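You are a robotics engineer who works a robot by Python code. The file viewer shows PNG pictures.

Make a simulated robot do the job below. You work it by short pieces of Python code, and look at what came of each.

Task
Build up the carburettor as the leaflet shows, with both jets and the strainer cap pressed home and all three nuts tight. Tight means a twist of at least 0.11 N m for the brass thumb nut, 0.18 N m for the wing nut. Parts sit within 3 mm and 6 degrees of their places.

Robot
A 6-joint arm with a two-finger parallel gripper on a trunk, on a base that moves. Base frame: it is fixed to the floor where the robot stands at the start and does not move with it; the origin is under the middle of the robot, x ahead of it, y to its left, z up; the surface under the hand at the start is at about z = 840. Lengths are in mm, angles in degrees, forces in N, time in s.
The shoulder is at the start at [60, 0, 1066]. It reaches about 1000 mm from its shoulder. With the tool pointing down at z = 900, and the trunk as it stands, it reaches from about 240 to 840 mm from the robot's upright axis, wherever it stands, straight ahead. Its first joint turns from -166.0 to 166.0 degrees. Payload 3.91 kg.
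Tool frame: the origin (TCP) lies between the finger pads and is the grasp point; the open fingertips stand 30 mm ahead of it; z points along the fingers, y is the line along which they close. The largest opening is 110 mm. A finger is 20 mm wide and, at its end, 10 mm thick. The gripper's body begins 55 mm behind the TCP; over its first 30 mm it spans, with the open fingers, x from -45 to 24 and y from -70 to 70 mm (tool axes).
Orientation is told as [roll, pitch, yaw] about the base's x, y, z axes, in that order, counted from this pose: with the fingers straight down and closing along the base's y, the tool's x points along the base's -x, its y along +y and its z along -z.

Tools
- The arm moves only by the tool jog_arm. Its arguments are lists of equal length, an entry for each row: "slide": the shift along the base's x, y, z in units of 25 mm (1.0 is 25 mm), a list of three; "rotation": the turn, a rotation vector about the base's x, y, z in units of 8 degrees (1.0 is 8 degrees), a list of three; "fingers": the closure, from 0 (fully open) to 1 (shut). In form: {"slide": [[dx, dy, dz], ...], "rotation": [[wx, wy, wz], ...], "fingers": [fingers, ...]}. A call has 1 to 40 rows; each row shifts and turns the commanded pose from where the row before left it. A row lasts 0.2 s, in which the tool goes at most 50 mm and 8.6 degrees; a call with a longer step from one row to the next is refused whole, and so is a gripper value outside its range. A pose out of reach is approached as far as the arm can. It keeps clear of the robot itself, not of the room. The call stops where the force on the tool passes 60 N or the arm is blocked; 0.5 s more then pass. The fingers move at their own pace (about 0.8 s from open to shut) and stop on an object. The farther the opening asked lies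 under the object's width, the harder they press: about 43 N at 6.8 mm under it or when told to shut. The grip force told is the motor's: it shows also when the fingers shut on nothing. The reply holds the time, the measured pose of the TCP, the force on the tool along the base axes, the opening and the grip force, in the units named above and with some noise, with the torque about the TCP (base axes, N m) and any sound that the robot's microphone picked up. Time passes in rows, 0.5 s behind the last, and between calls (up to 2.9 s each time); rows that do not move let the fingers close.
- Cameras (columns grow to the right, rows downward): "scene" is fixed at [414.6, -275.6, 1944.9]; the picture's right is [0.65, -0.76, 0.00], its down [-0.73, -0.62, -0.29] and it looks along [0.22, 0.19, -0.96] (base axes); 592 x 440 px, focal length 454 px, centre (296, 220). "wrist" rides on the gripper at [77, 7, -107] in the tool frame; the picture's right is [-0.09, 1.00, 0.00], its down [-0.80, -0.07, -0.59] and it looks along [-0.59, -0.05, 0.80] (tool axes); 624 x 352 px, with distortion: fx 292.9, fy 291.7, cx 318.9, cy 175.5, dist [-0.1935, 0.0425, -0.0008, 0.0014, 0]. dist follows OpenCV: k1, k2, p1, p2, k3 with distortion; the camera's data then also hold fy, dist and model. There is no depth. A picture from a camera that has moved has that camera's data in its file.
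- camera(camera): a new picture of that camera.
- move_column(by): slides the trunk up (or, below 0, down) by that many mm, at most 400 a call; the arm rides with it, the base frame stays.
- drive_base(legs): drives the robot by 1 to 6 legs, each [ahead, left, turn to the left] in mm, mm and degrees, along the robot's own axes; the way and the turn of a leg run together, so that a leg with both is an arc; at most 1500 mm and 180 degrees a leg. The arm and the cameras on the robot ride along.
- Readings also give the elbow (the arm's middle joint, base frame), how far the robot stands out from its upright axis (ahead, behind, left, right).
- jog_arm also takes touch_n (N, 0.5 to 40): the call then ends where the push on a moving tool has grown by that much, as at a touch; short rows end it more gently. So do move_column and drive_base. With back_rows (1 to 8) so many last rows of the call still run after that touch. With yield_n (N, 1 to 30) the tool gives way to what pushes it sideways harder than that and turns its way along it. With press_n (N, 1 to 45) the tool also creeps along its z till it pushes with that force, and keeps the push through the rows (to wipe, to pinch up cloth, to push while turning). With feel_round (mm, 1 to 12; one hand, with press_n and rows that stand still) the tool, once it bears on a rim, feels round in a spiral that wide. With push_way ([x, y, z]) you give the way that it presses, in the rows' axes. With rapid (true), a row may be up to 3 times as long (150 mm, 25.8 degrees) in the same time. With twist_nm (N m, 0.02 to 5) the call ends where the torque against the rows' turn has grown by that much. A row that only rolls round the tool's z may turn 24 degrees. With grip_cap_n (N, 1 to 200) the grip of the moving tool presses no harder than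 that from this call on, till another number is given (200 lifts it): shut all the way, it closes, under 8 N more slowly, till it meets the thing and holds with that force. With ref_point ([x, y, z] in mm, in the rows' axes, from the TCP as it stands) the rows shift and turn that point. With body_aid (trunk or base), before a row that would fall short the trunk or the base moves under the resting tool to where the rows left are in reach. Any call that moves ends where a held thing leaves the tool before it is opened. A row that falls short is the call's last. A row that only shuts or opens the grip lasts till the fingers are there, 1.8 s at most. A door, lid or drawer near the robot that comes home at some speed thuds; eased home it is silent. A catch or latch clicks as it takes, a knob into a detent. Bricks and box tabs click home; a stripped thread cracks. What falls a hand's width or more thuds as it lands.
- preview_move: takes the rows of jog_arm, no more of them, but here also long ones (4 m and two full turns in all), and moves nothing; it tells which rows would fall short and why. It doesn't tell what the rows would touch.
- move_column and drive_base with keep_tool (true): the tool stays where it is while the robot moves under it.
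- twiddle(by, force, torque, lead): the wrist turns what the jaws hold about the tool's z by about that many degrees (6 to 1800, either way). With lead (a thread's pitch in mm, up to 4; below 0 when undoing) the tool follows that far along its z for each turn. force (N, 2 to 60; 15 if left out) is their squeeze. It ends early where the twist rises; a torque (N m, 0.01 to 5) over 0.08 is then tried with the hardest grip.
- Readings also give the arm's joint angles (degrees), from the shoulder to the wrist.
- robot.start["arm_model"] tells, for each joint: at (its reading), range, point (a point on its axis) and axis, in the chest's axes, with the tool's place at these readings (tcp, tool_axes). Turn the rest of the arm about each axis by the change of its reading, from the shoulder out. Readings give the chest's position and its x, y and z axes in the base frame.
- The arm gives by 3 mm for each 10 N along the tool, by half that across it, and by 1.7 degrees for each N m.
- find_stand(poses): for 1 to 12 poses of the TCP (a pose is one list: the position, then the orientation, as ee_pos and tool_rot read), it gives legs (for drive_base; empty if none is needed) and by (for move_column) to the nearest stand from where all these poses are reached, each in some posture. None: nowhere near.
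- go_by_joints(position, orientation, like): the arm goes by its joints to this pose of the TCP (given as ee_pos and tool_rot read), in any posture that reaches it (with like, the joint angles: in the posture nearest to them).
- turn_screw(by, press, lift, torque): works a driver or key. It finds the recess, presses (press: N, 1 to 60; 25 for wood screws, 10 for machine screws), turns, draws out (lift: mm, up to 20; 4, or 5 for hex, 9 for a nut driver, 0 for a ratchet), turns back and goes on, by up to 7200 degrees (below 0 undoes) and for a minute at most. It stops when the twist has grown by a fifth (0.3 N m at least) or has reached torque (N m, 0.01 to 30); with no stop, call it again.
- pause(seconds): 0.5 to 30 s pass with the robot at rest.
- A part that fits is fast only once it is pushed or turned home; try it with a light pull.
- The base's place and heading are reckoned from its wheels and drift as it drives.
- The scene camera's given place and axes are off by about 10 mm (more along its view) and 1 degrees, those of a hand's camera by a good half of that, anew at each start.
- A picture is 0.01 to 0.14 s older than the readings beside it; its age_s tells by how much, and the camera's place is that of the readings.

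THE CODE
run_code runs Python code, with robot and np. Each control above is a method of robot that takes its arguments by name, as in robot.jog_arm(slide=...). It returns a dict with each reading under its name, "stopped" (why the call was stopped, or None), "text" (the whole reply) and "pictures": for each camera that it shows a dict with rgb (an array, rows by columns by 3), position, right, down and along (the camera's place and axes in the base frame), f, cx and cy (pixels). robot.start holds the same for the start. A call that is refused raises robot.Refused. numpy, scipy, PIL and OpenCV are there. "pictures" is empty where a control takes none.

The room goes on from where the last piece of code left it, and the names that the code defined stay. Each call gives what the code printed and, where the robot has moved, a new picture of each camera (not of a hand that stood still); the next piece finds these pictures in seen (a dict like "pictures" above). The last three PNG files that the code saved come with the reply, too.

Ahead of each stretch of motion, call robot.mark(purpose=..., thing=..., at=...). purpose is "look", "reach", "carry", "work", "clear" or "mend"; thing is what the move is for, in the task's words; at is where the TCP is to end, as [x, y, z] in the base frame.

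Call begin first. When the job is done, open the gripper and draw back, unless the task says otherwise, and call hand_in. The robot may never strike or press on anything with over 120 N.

Request:
begin()

```text
The code runs in /workdir/runs/start0.
clock: 0.0
ee_pos: [265.6, 399.4, 1158.8]
tool_rot: [-0.1, 0.0, 0.0]
contact_force: [0.1, -0.4, 0.3]
torque: [0.03, 0.01, 0.01]
finger_gap: 110.2
finger_force: 0.1
joint angles: [-70.9, 20.1, 0.0, 81.7, 0.0, 78.1, 70.9]
elbow: [93.0, 97.0, 1484.6]
trunk travel left (down, up): [-481.0, 59.0]
robot x, y, heading: [-0.0, -0.3, -0.1]
stands out: [312.0, 280.0, 469.0, 280.0]
chest position: [-0.5, 1.7, 1066.4]
chest axes: [[1.0, 0.0, 0.0], [0.0, 1.0, -0.0012], [0.0, 0.0012, 1.0]]
at 0 s; pictures: scene, wrist
```

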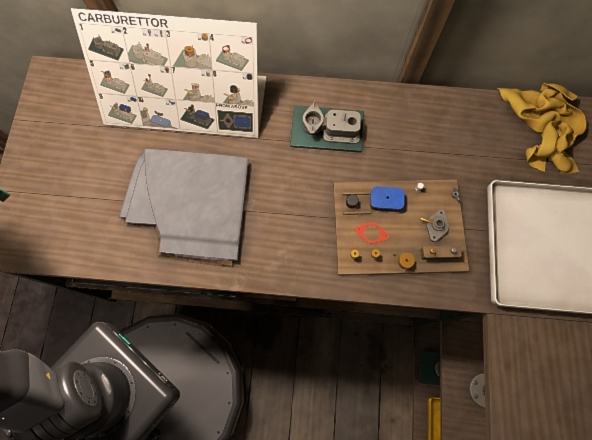

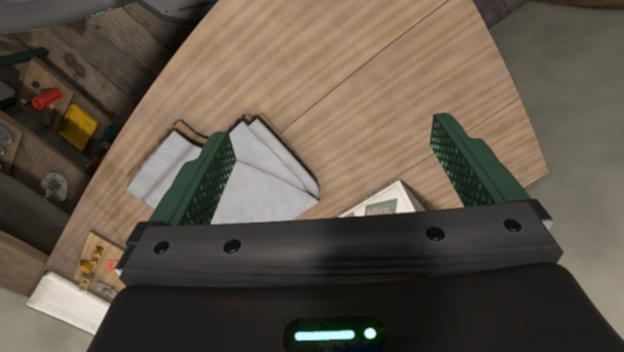

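```python
import cv2, json
from PIL import Image
print(robot.start.keys())
for k,v in robot.start.items():
    if k not in('pictures','text'): print(k,v)
for k,p in robot.start['pictures'].items():
    print(k,{a:b for a,b in p.items() if a!='rgb'})
def crop(rgb,x0,y0,x1,y1,s,name):
    im=Image.fromarray(np.asarray(rgb).astype(np.uint8)).crop((x0,y0,x1,y1))
    im=im.resize((int((x1-x0)*s),int((y1-y0)*s)),Image.LANCZOS); im.save(name)
sc=robot.start['pictures']['scene']['rgb']
crop(sc,65,0,275,145,6,'a.png')
crop(sc,280,90,480,285,6,'b.png')
```

```text
dict_keys(['stopped', 'text', 'clock', 'ee_pos', 'tool_rot', 'contact_force', 'torque', 'finger_gap', 'finger_force', 'joint angles', 'elbow', 'trunk travel left (down, up)', 'robot x, y, heading', 'stands out', 'chest position', 'chest axes', 'pictures', 'arm_model'])
stopped None
clock 0.0
ee_pos [265.6, 399.4, 1158.8]
tool_rot [-0.1, 0.0, 0.0]
contact_force [0.1, -0.4, 0.3]
torque [0.03, 0.01, 0.01]
finger_gap 110.2
finger_force 0.1
joint angles [-70.9, 20.1, 0.0, 81.7, 0.0, 78.1, 70.9]
elbow [93.0, 97.0, 1484.6]
trunk travel left (down, up) [-481.0, 59.0]
robot x, y, heading [-0.0, -0.3, -0.1]
stands out [312.0, 280.0, 469.0, 280.0]
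chest position [-0.5, 1.7, 1066.4]
chest axes [[1.0, 0.0, 0.0], [0.0, 1.0, -0.0012], [0.0, 0.0012, 1.0]]
arm_model {'at': [-70.93, 20.15, 0.0, 81.74, 0.0, 78.11, 70.93], 'range': [[-164.0, 164.0], [-84.0, 118.0], [0.0, 0.0], [2.0, 152.0], [-164.0, 164.0], [-115.0, 115.0], [-172.0, 172.0]], 'point': [[60.0, -1.1, -179.9], [60.0, -1.3, 0.1], [74.5, 40.6, 121.3], [93.1, 93.9, 421.1], [126.5, 190.8, 348.6], [266.3, 396.0, 298.4], [266.3, 396.0, 228.4]], 'axis': [[0.0, 0.0012, -1.0], [-0.9451, 0.3267, 0.0004], [0.0, 0.0, 0.0], [-0.9451, 0.3267, 0.0004], [0.3197, 0.9251, -0.2049], [-0.9451, 0.3267, 0.0003], [0.0, 0.0012, -1.0]], 'slides': [False, False, False, False, False, False, False], 'tcp': [266.3, 396.2, 93.4], 'tool_axes': [[-1.0, 0.0, 0.0], [0.0, 1.0, 0.0012], [0.0, 0.0012, -1.0]]}
scene {'position': array([ 414.6, -275.6, 1944.9]), 'right': array([ 0.6472, -0.7623,  0.    ]), 'down': array([-0.7295, -0.6194, -0.2901]), 'along': array([ 0.2211,  0.1877, -0.957 ]), 'f': 454.2, 'cx': 296.0, 'cy': 220.0, 'age_s': 0.028}
wrist {'position': array([ 189.4,  407.1, 1264.3]), 'right': array([ 0.0867,  0.9962, -0.0018]), 'down': array([ 0.8011, -0.0686,  0.5946]), 'along': array([ 0.5922, -0.053 , -0.804 ]), 'f': 292.9, 'cx': 318.9, 'cy': 175.5, 'fy': 291.7, 'dist': array([-0.1935,  0.0425, -0.0008,  0.0014,  0.    ]), 'model': 'radial', 'age_s': 0.035}
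at 0 s; pictures: a.png, b.png
```

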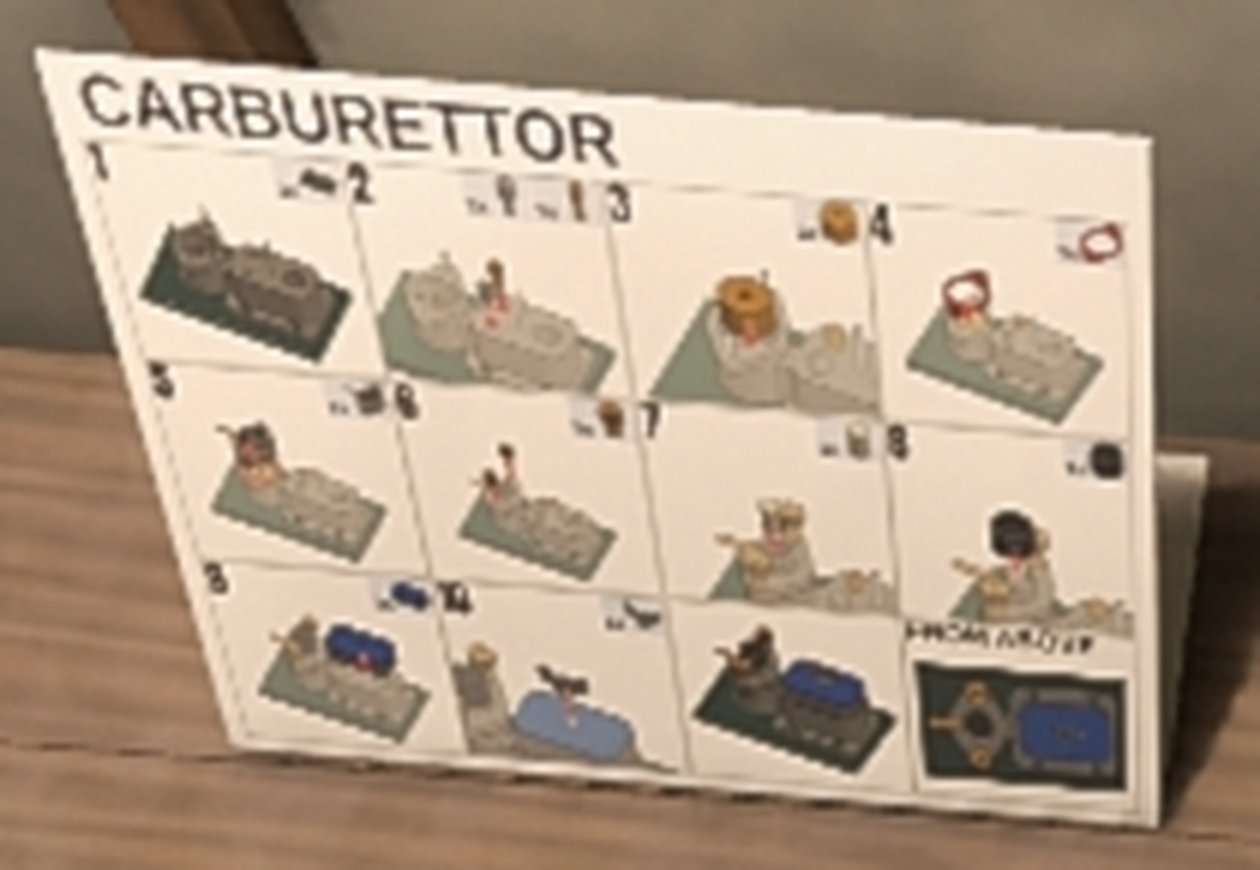

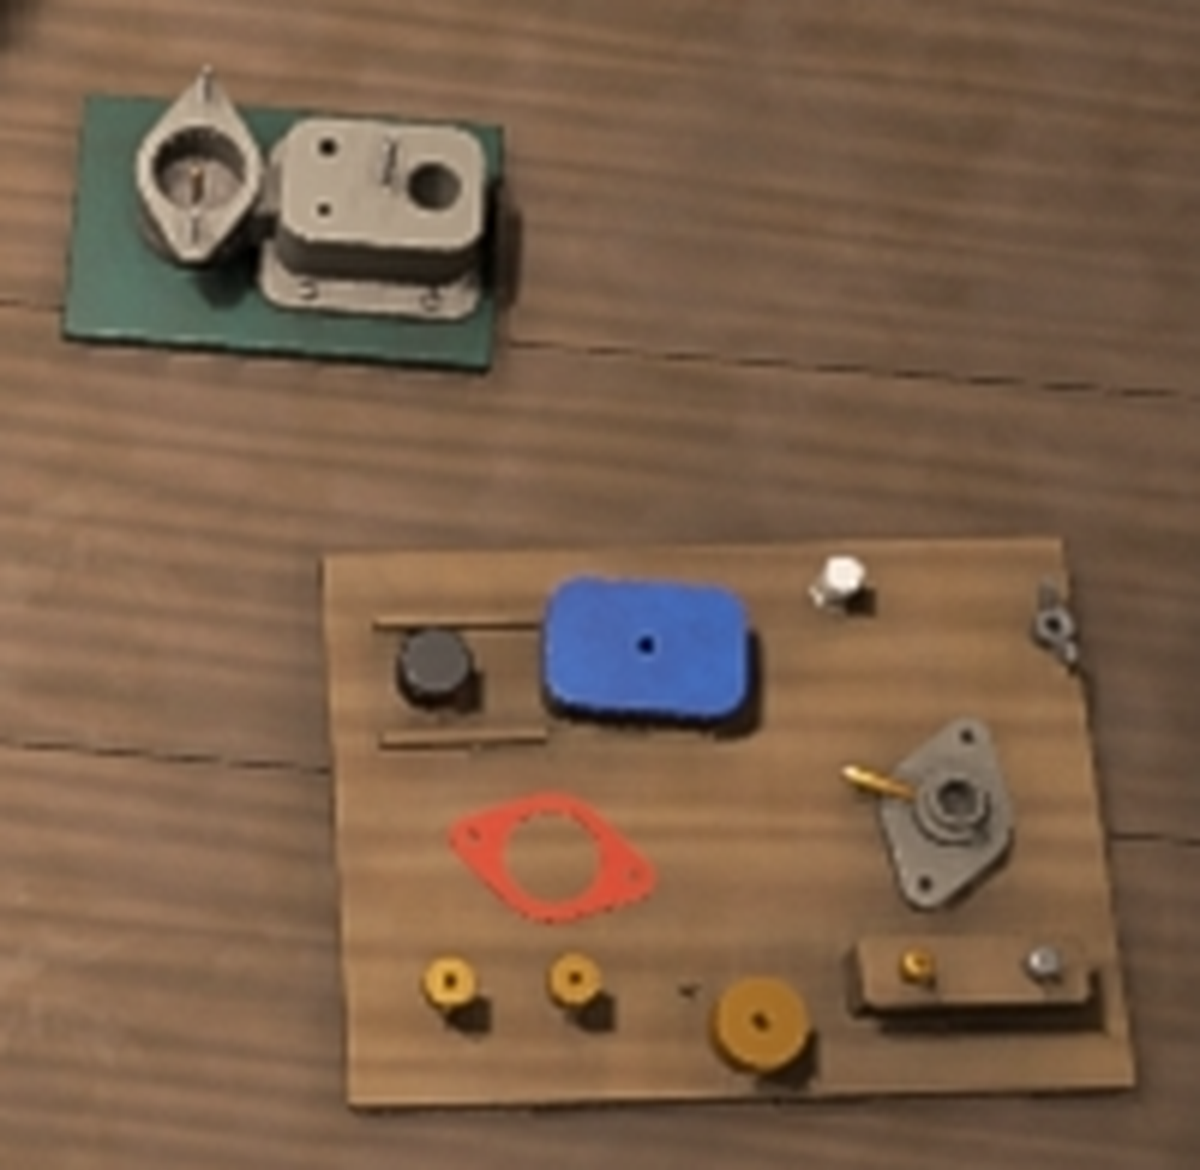

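```python
def ray(p,u,v):
    if 'dist' in p:
        K=np.array([[p['f'],0,p['cx']],[0,p['fy'],p['cy']],[0,0,1]])
        xy=cv2.undistortPointsIter(np.array([[[u,v]]],float),K,np.array(p['dist'],float),None,None,(3,100,1e-10))[0,0]
    else: xy=[(u-p['cx'])/p['f'],(v-p['cy'])/p['f']]
    d=np.array(p['along'])+xy[0]*np.array(p['right'])+xy[1]*np.array(p['down'])
    return np.array(p['position'],float),d/np.linalg.norm(d)
def onz(p,u,v,z):
    o,d=ray(p,u,v); return o+d*(z-o[2])/d[2]
def proj(p,P):
    P=np.atleast_2d(np.array(P,float))-np.array(p['position'])
    c=np.stack([P@np.array(p['right']),P@np.array(p['down']),P@np.array(p['along'])],1)
    if 'dist' in p:
        K=np.array([[p['f'],0,p['cx']],[0,p['fy'],p['cy']],[0,0,1]])
        return cv2.projectPoints(c,np.zeros(3),np.zeros(3),K,np.array(p['dist'],float))[0][:,0]
    return np.stack([p['cx']+p['f']*c[:,0]/c[:,2],p['cy']+p['f']*c[:,1]/c[:,2]],1)
S=robot.start['pictures']['scene']
ims=[robot.camera(camera='scene')['pictures']['scene']['rgb'].astype(float) for i in range(12)]
S0=np.mean(ims,0)
crop(S0,65,0,275,145,6,'a.png')
crop(S0,280,90,380,160,12,'b.png')
crop(S0,325,170,480,285,8,'c.png')
np.set_printoptions(precision=1,suppress=True)
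def b(u,v): return 280+u/6,90+v/6
for n,(u,v,z) in dict(plateTL=(85,97,845),plateBL=(63,337,845),plateBR=(490,367,845),plateTR=(503,127,845),bowl=(200,170,890),jetA=(328,147,890),jetB=(323,209,890),stud=(388,175,890),bore=(432,186,890),
  cap=(435,660,865),cover=(646,645,860),strainer=(845,575,865),wing=(1053,625,855),lid=(955,797,870),gasket=(552,858,845),nut1=(450,981,860),nut2=(575,978,860),flo=(760,1020,865),jetbrass=(916,965,875),jetsteel=(1043,960,875),
  tTL=(322,557,843),tTR=(1062,538,843),tBR=(1135,1085,843),tBL=(350,1105,843)).items():
    print(n,onz(S,*b(u,v),z))
for n,(u,v) in dict(leafBL=(103,124),leafBR=(258,137),edge1=(0,272),edge2=(480,310),back1=(33,56),back2=(592,84),sidebench=(484,314),sb2=(484,440)).items(): print(n,onz(S,u,v,840))
for z in (950,1000,1050,1080): print(z,onz(S,71,8,z),onz(S,257,23,z))
```

```text
plateTL [913.8 154.8 845. ]
plateBL [815.8  84.2 845. ]
plateBR [926.9 -69.2 845. ]
plateTR [1025.    -0.1  845. ]
bowl [898.4  75.9 890. ]
jetA [943.   40.6 890. ]
jetB [918.2  23.4 890. ]
stud [949.3  12.2 890. ]
bore [957.4  -5.6 890. ]
cap [ 796.3 -138.2  865. ]
cover [ 861.  -201.3  860. ]
strainer [ 938.7 -247.   865. ]
wing [ 982.3 -327.5  855. ]
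lid [ 886.1 -338.9  870. ]
gasket [ 766.1 -227.3  845. ]
nut1 [ 693.3 -227.9  860. ]
nut2 [ 727.2 -265.9  860. ]
flo [ 760.3 -333.4  865. ]
jetbrass [ 815.9 -367.3  875. ]
jetsteel [ 850.6 -405.1  875. ]
tTL [809.5 -68.8 843. ]
tTR [1024.3 -308.2  843. ]
tBR [ 844.7 -467.4  843. ]
tBL [ 630.7 -228.1  843. ]
leafBL [538.3 517.  840. ]
leafBR [781.6 170.1 840. ]
edge1 [ 97.5 409.  840. ]
edge2 [ 783.5 -541.2  840. ]
back1 [556.9 829.9 840. ]
back2 [1508.3 -432.6  840. ]
sidebench [ 781.8 -553.7  840. ]
sb2 [ 551.2 -706.3  840. ]
950 [706.4 759.1 950. ] [991.5 349.  950. ]
1000 [ 691.8  707.1 1000. ] [ 962.5  317.6 1000. ]
1050 [ 677.1  655.1 1050. ] [ 933.5  286.2 1050. ]
1080 [ 668.3  623.9 1080. ] [ 916.1  267.4 1080. ]
at 0 s; pictures: a.png, b.png, c.png
```

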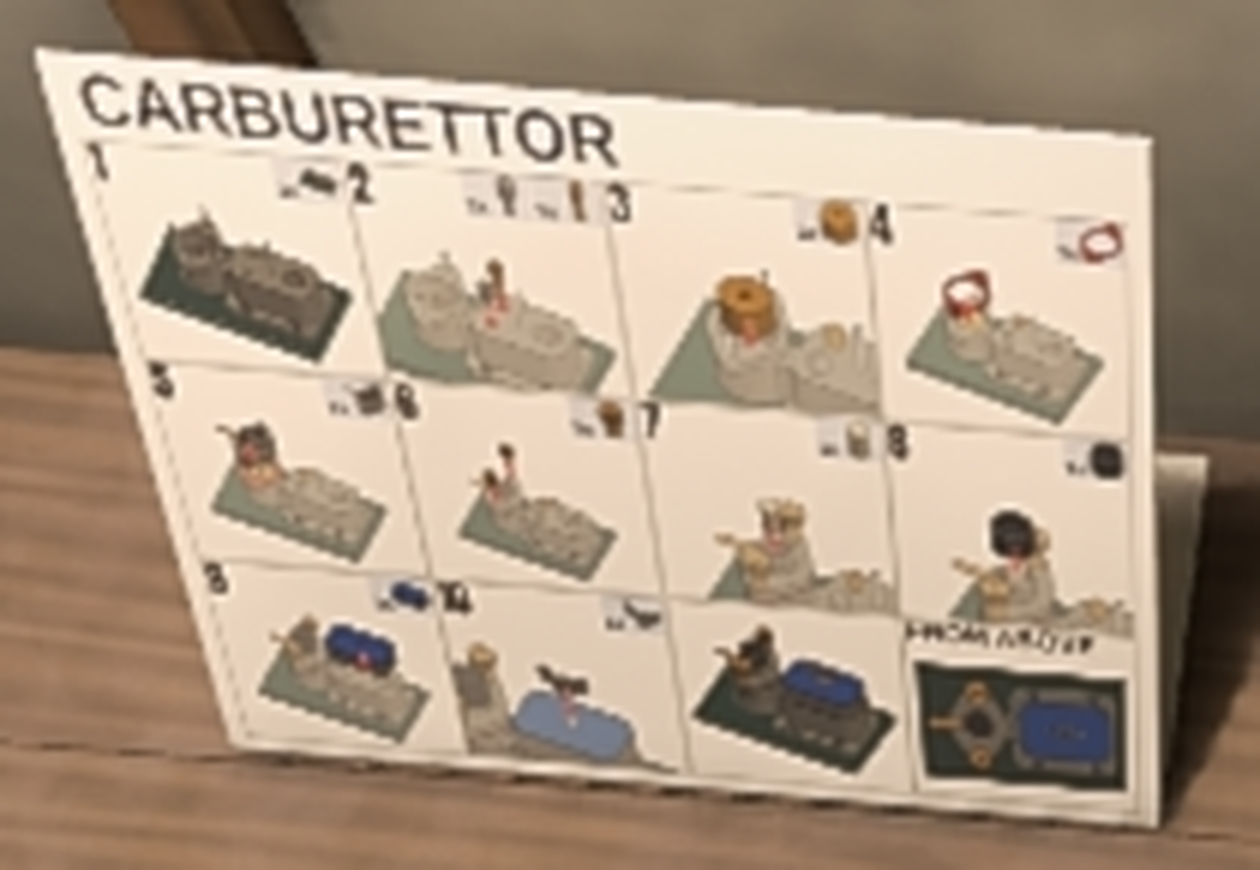

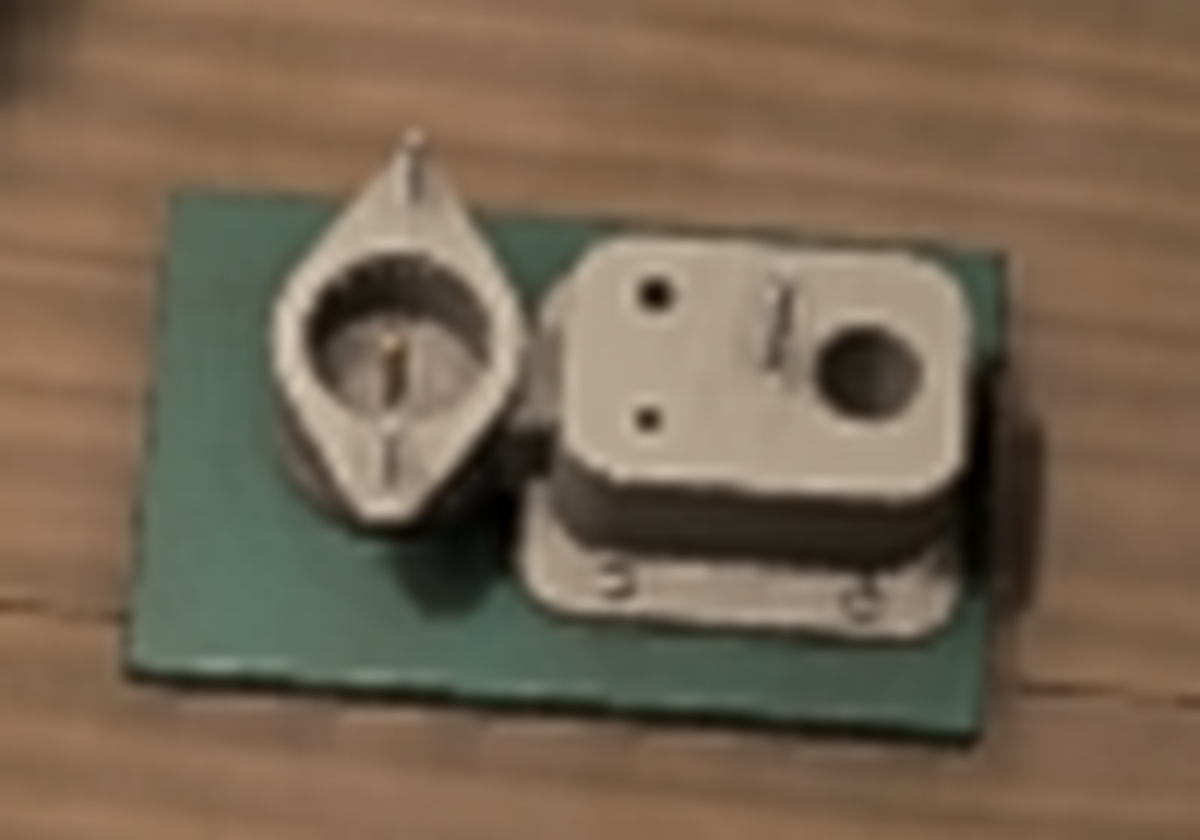

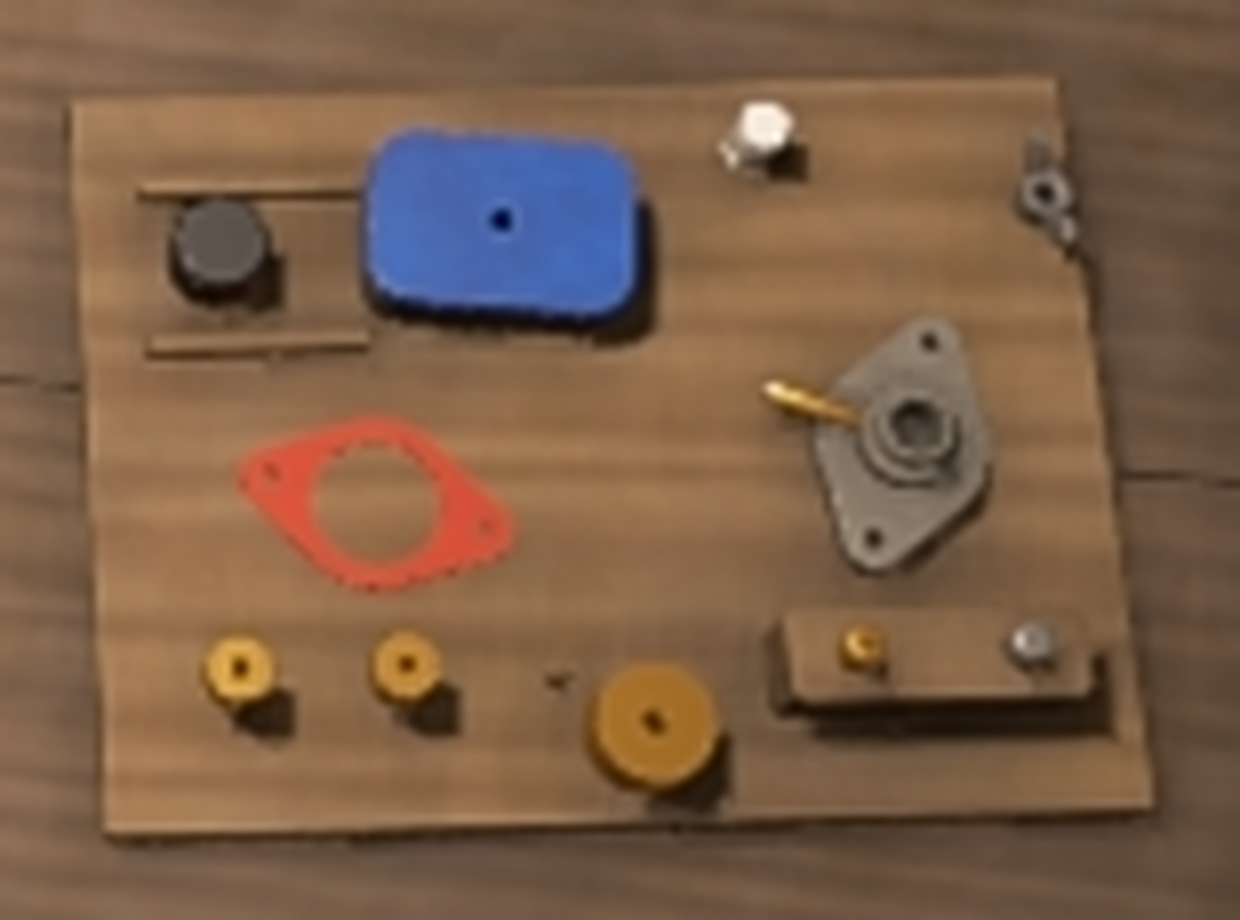

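```python
from scipy.spatial.transform import Rotation as Rot, Slerp
import pickle
R0=np.diag([-1.,1,-1])
def Rof(rpy): return Rot.from_euler('xyz',rpy,degrees=True).as_matrix()@R0
def rpyof(R): return Rot.from_matrix(R@R0).as_euler('xyz',degrees=True)
st={'last':robot.start,'f':0.0}
LOG=[]
def show(r,extra=True):
    keys=['clock','ee_pos','tool_rot','contact_force','torque','finger_gap','finger_force']
    print({k:r.get(k) for k in keys},'stopped:',r['stopped'])
    if extra:
        for l in r['text'].split('\n'):
            if not any(l.startswith(k) for k in keys+['joint angles','elbow','trunk travel','robot x','stands out','chest']): print('   |',l)
def snap(name,n=4,cam='wrist'):
    rs=[robot.camera(camera=cam) for i in range(n)]
    p=dict(rs[-1]['pictures'][cam])
    p['rgb']=np.mean([r['pictures'][cam]['rgb'].astype(float) for r in rs],0)
    for k in('position','right','down','along'): p[k]=np.mean([r['pictures'][cam][k] for r in rs],0)
    p['name']=name; p['reads']=[{k:v for k,v in r.items() if k!='pictures'} for r in rs]
    p['last']={k:v for k,v in st['last'].items() if k!='pictures'}
    PICS[name]=p
    return p
PICS={}
def path_rows(p0,R_0,pts,Rend=None,vmax=40.,wmax=7.5,blend=30.,nmin=2):
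    # smooth path through waypoints (corners rounded), bell-shaped speed
    P=[np.array(p0,float)]+[np.array(p,float) for p in pts]
    d=[P[0]]
    for i in range(1,len(P)-1):
        a,b_,c=P[i-1],P[i],P[i+1]
        la,lc=np.linalg.norm(b_-a),np.linalg.norm(c-b_)
        ra=min(blend,la*0.5); rc=min(blend,lc*0.5)
        s=b_+(a-b_)*ra/max(la,1e-9); e=b_+(c-b_)*rc/max(lc,1e-9)
        for t in np.linspace(0,1,12): d.append((1-t)**2*s+2*t*(1-t)*b_+t*t*e)
    d.append(P[-1]); d=np.array(d)
    s=np.r_[0,np.cumsum(np.linalg.norm(np.diff(d,axis=0),axis=1))]; L=s[-1]
    rv=Rot.from_matrix((Rend if Rend is not None else R_0)@R_0.T).as_rotvec(degrees=True)
    n=max(nmin,int(np.ceil(max(L/vmax,np.linalg.norm(rv)/wmax))))
    while True:
        w=np.array([min(1,(i+1)/3,(n-i)/3.5) for i in range(n)]); w/=w.sum()
        if w.max()*L<=vmax and w.max()*np.linalg.norm(rv)<=wmax: break
        n+=1
    u=np.r_[0,np.cumsum(w)]
    Q=np.stack([np.interp(u*L,s,d[:,k]) for k in range(3)],1) if L>1e-9 else np.tile(P[0],(n+1,1))
    return np.diff(Q,axis=0),np.outer(w,rv)
def jog(sl,ro=None,f=None,quiet=False,**kw):
    sl=np.atleast_2d(np.array(sl,float)); n=len(sl)
    ro=np.zeros((n,3)) if ro is None else np.atleast_2d(np.array(ro,float))
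    if f is None: f=st['f']
    fl=[float(f)]*n if np.isscalar(f) else [float(x) for x in f]
    r=robot.jog_arm(slide=(sl/25).tolist(),rotation=(ro/8).tolist(),fingers=fl,**kw)
    st['f']=fl[-1]; st['last']=r; LOG.append({k:v for k,v in r.items() if k!='pictures'})
    if not quiet: show(r)
    return r
def cur(): return np.array(st['last']['ee_pos'],float),Rof(st['last']['tool_rot'])
def move(pts,rpy=None,f=None,vmax=40.,blend=30.,still=0,wmax=7.5,**kw):
    pts=np.atleast_2d(np.array(pts,float)); p0,Rc=cur()
    sl,ro=path_rows(p0,Rc,pts,None if rpy is None else Rof(rpy),vmax,wmax,blend)
    if still: sl=np.r_[sl,np.zeros((still,3))]; ro=np.r_[ro,np.zeros((still,3))]
    return jog(sl,ro,f,**kw)
CAM=np.array([77,7,-107.])
BL=np.array([538,517,840.]);BR=np.array([782,170,840.]);TL=np.array([662,603,1100.])
up=(TL-BL)/np.linalg.norm(TL-BL); rt=(BR-BL)/np.linalg.norm(BR-BL); nrm=np.cross(rt,up)
aim=(BL+BR)/2+up*165
rpy=[0,-37,35]; R=Rof(rpy)
tcp=aim+nrm*290-R@CAM
print(nrm,aim,tcp)
p0,Rc=cur(); sl,ro=path_rows(p0,Rc,[tcp],R)
print(len(sl),robot.preview_move(slide=(sl/25).tolist(),rotation=(ro/8).tolist(),fingers=[0]*len(sl))['text'])
print('tip dist',(tcp+R[:,2]*30-aim)@nrm)
```

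```text
[-0.7 -0.5  0.5] [728.1 390.7 982.7] [ 630.   312.9 1089.2]
12 every row is in reach
tip dist 133.85444105777444
at 0 s; pictures: scene, wrist
```

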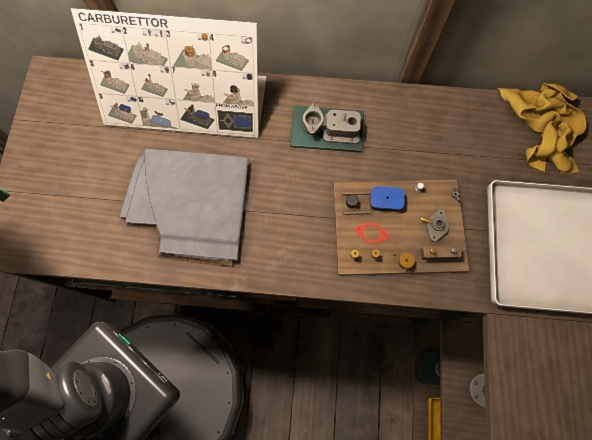

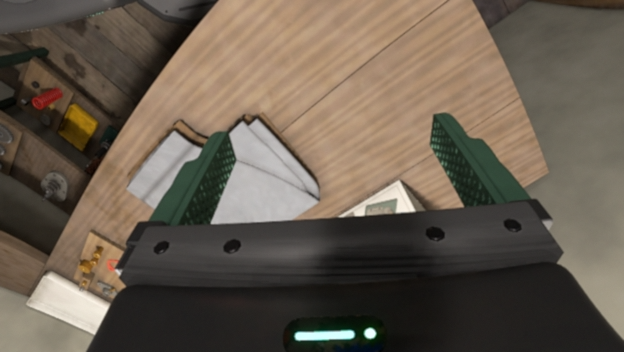

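```python
snap('start')
tcp=aim+nrm*260-R@CAM
robot.mark(purpose='look',thing='leaflet',at=tcp.tolist())
r=move([tcp],rpy)
p=snap('leaflet',8)
print(p['reads'][0]['text'])
im=np.rot90(p['rgb'],2)
crop(im,60,120,340,352,5,'a.png'); crop(im,280,120,560,352,5,'b.png')
```

```text
{'clock': 3.6, 'ee_pos': [651.5, 325.2, 1073.8], 'tool_rot': [-0.1, -36.7, 34.9], 'contact_force': [0.4, 0.6, -0.2], 'torque': [0.04, -0.01, -0.01], 'finger_gap': 110.2, 'finger_force': 0.0} stopped: None
   | joints allow a turn about the tool's z of: [170.0, -170.0]
taken
at 4 s; pictures: scene, wrist, a.png, b.png
```

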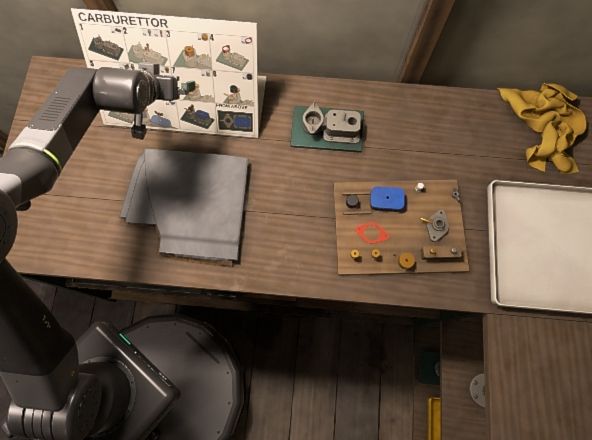

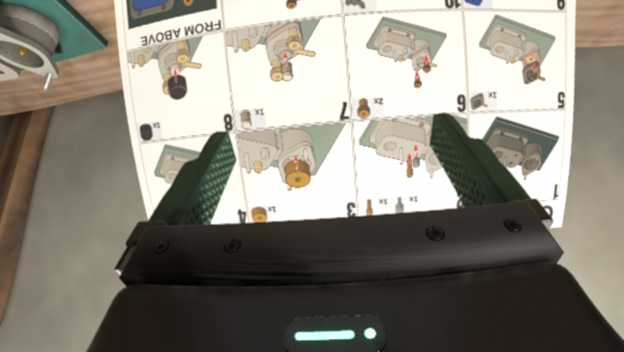

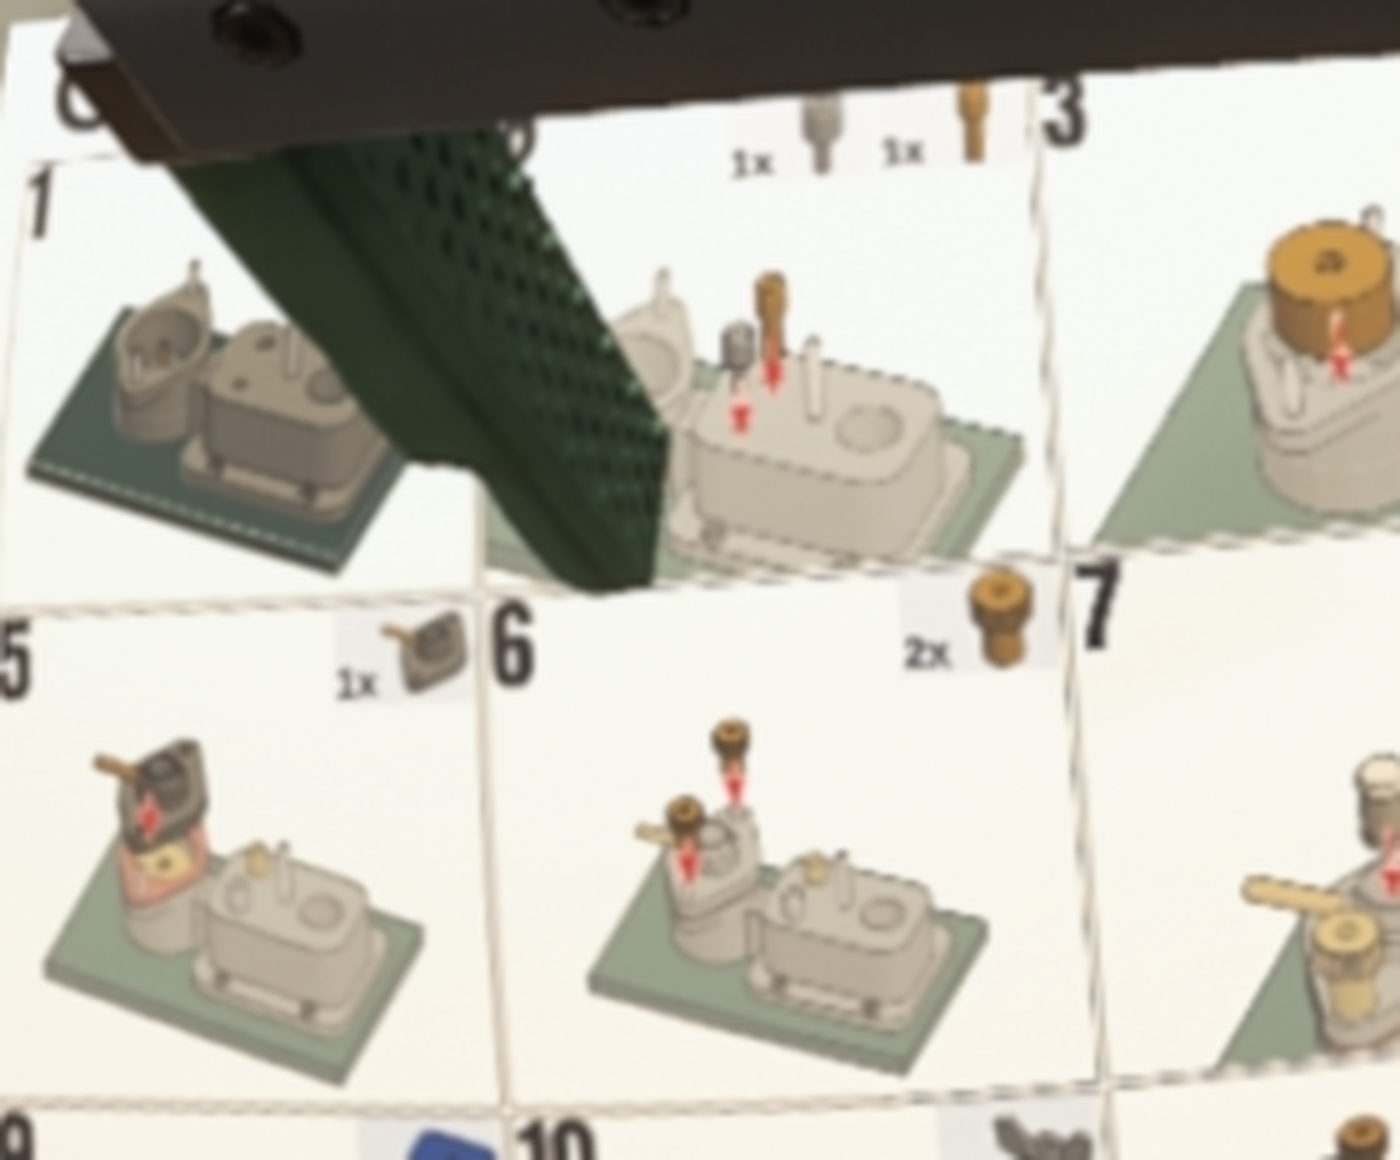

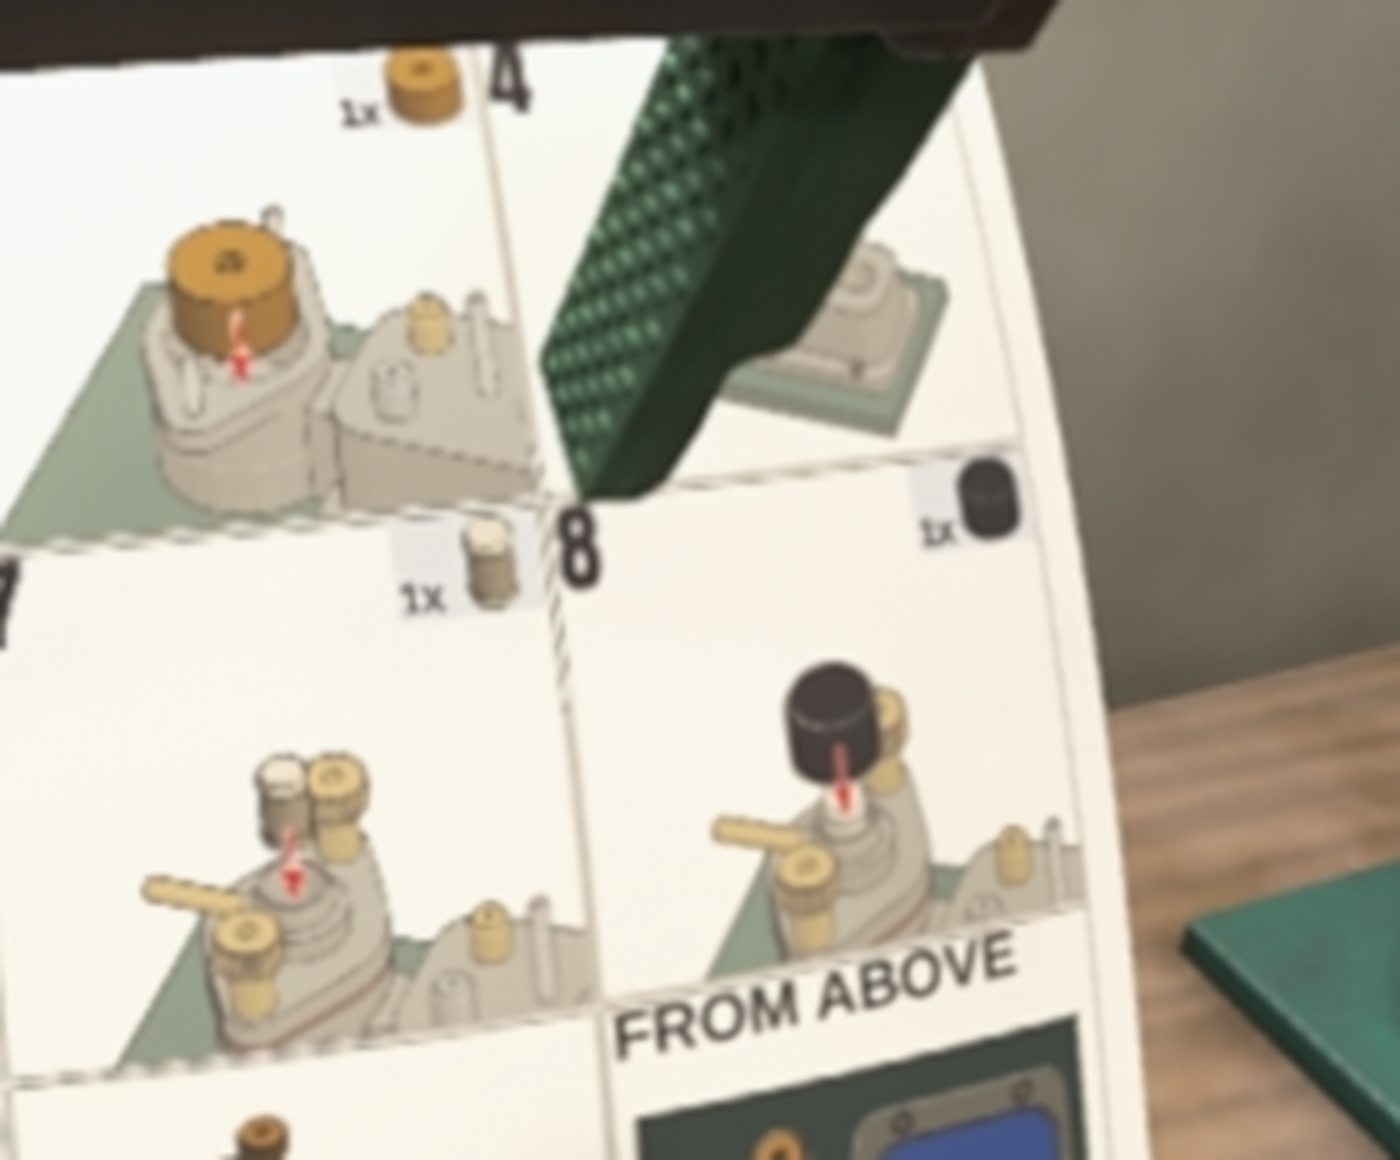

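```python
crop(S0,0,240,500,440,3,'a.png')
W=PICS['start']['rgb']; crop(W,0,0,320,200,4,'b.png')
A=np.array([0.811,0.585,0]);Lf=np.array([-0.585,0.811,0])
def al(P): return np.array([P@A,P@Lf,P[2]])
for z in (0,100,200,300,400,600,700): print(z,al(onz(S,244,400,z)),al(onz(S,180,316,z)),al(onz(S,300,308,z)),al(onz(S,413,380,z)),al(onz(S,200,305,z)))
print(robot.find_stand(poses=[[925,95,1000,0,0,36],[925,95,900,0,0,36],[982,-327,880,0,0,36],[693,-228,880,0,0,36]])['text'])
```

```text
0 [  -2.8 -271.8    0. ] [303.6  33.4   0. ] [ 376.5 -467.1    0. ] [ 126.2 -944.4    0. ] [355.6 -44.    0. ]
100 [   6.4 -281.8  100. ] [297.    7.7 100. ] [ 366.2 -467.   100. ] [ 128.7 -919.8  100. ] [346.3 -65.7 100. ]
200 [  15.5 -291.8  200. ] [290.4 -18.  200. ] [ 355.8 -467.   200. ] [ 131.2 -895.2  200. ] [337.  -87.4 200. ]
300 [  24.7 -301.8  300. ] [283.8 -43.7 300. ] [ 345.4 -466.9  300. ] [ 133.7 -870.6  300. ] [ 327.8 -109.1  300. ]
400 [  33.8 -311.8  400. ] [277.2 -69.3 400. ] [ 335.1 -466.9  400. ] [ 136.2 -846.   400. ] [ 318.5 -130.8  400. ]
600 [  52.1 -331.7  600. ] [ 263.9 -120.7  600. ] [ 314.4 -466.8  600. ] [ 141.2 -796.8  600. ] [ 299.9 -174.2  600. ]
700 [  61.2 -341.7  700. ] [ 257.3 -146.4  700. ] [ 304.  -466.7  700. ] [ 143.7 -772.3  700. ] [ 290.6 -195.9  700. ]
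legs: [[300.0, -375.0, 0.0]]
by: 0.0
at 4 s; pictures: scene, wrist, a.png, b.png
```

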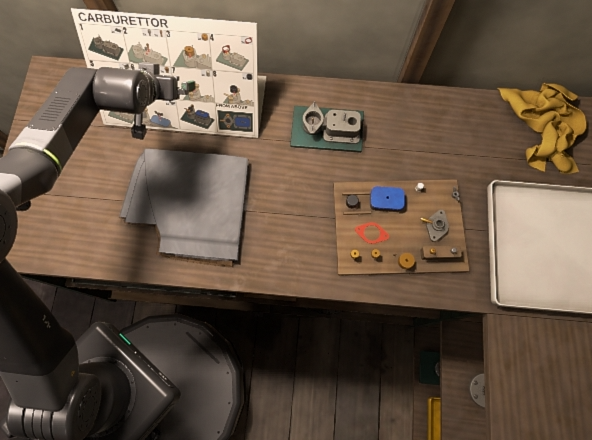

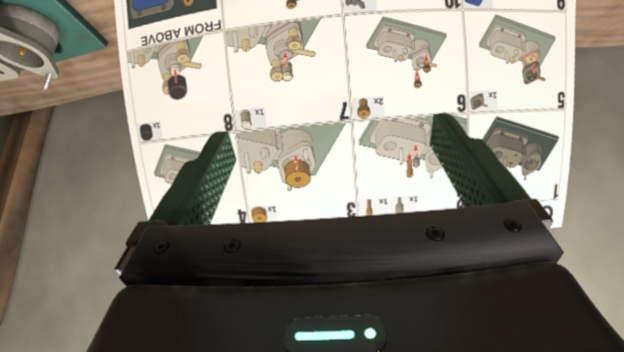

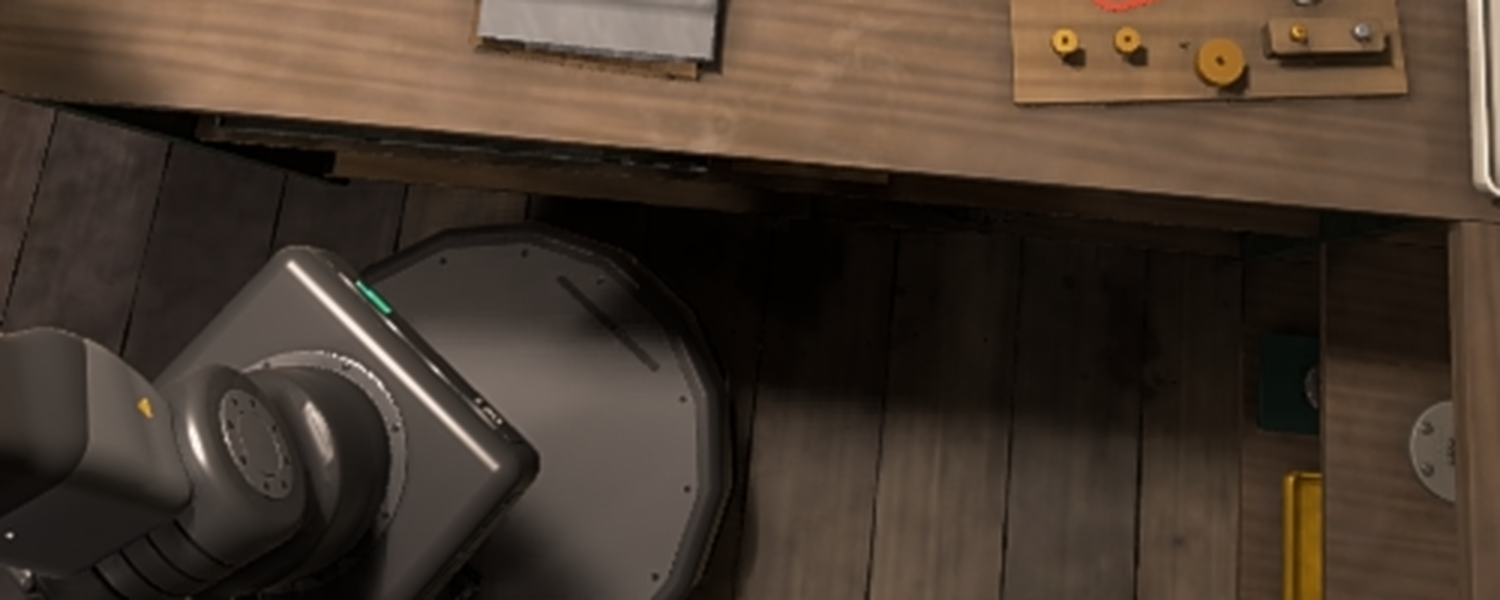

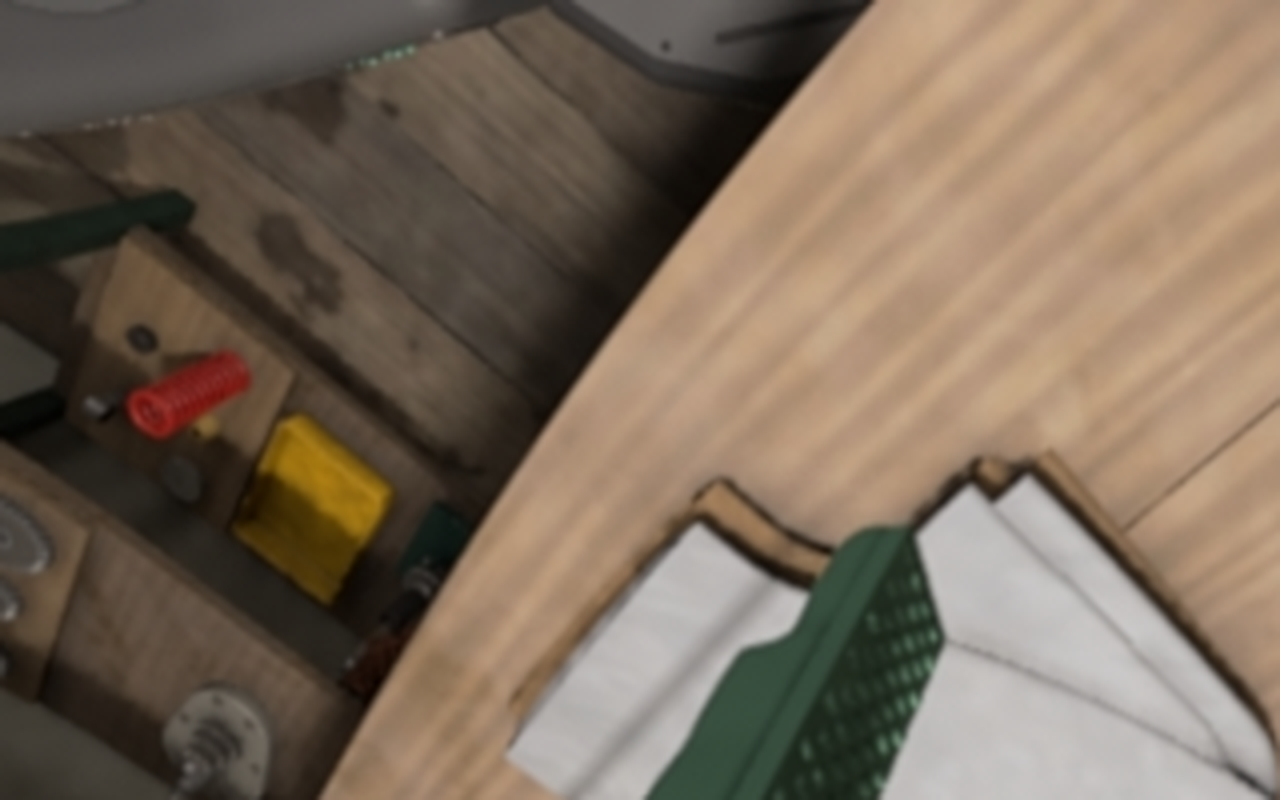

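```python
robot.mark(purpose='reach',thing='steel jet',at=[850,-405,900])
r=robot.drive_base(legs=[[315,-378,0]]); st['last']=r; print(r['text'])
p=snap('afterdrive')
```

```text
clock: 6.8
ee_pos: [970.3, -41.0, 1074.5]
tool_rot: [0.0, -36.7, 35.1]
contact_force: [0.7, 0.6, -0.1]
torque: [-0.02, 0.0, -0.02]
finger_gap: 110.2
finger_force: 0.1
joint angles: [-34.2, 39.9, 0.0, 73.3, 1.0, 30.0, -1.5]
elbow: [570.1, -233.4, 1428.0]
trunk travel left (down, up): [-481.0, 59.0]
robot x, y, heading: [316.9, -367.6, 0.1]
stands out: [710.0, 280.0, 394.0, 280.0]
chest position: [318.4, -368.0, 1065.6]
chest axes: [[1.0, 0.0026, -0.0013], [-0.0026, 1.0, -0.001], [0.0012, 0.001, 1.0]]
at 7 s; pictures: scene, wrist
```

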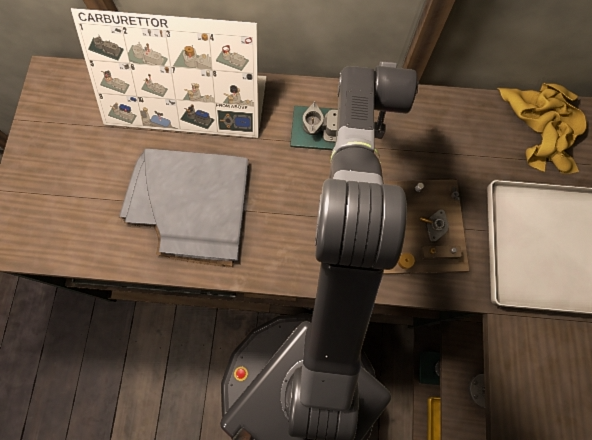

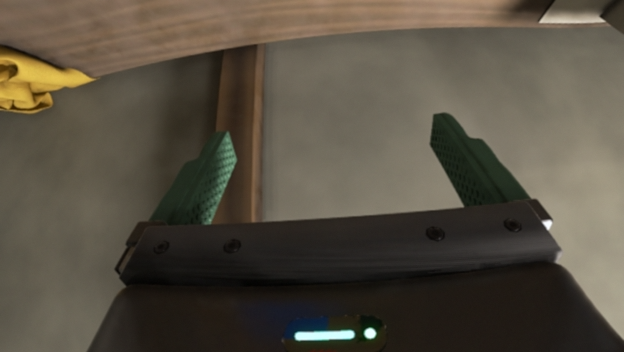

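```python
def xy(a,l,z): return A*a+Lf*l+np.array([0,0,z])
robot.mark(purpose='reach',thing='steel jet',at=[850,-405,900])
r=move([xy(735,-525,1010)],[0,0,36])
p=snap('body1',6)
crop(p['rgb'],200,0,480,220,5,'a.png')
q=PICS['afterdrive']
im=Image.fromarray(np.hstack([q['rgb'][100:240,140:260],q['rgb'][100:240,415:535]]).astype(np.uint8)).resize((240*6,140*6),Image.LANCZOS); im.save('b.png')
for nm,pp in PICS.items():
    L=pp['last']; Rr=Rof(L['tool_rot'])
    print(nm,np.round(Rr.T@(pp['position']-np.array(L['ee_pos'])),2).tolist(),[np.round(Rr.T@pp[k],4).tolist() for k in('right','down','along')])
print([r_['pictures']['wrist']['position'].tolist() for r_ in [robot.camera(camera='wrist') for i in range(4)]])
print(p['reads'][0])
```

```text
{'clock': 8.8, 'ee_pos': [901.2, 4.5, 1007.4], 'tool_rot': [0.1, 0.1, 36.0], 'contact_force': [-0.4, -1.0, 0.2], 'torque': [-0.03, -0.05, 0.03], 'finger_gap': 110.2, 'finger_force': 0.0} stopped: None
   | joints allow a turn about the tool's z of: [160.0, -170.0]
start [76.2, 7.52, -105.51] [[-0.0867, 0.9962, 0.0001], [-0.8011, -0.0696, -0.5945], [-0.5922, -0.0516, 0.8041]]
leaflet [77.93, 6.61, -106.24] [[-0.0863, 0.9962, -0.0031], [-0.8006, -0.0712, -0.5951], [-0.5932, -0.0489, 0.8035]]
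afterdrive [79.19, 7.17, -105.8] [[-0.0854, 0.9963, -0.0007], [-0.8017, -0.069, -0.5938], [-0.5917, -0.0501, 0.8047]]
body1 [78.66, 7.02, -107.55] [[-0.0876, 0.9962, -0.0005], [-0.7998, -0.0707, -0.5961], [-0.5939, -0.0518, 0.8029]]
[[833.7, -36.1, 1115.1], [833.7, -36.1, 1115.1], [833.7, -36.1, 1115.1], [833.7, -36.1, 1115.1]]
{'stopped': None, 'text': 'taken', 'taken': ''}
at 9 s; pictures: scene, wrist, a.png, b.png
```

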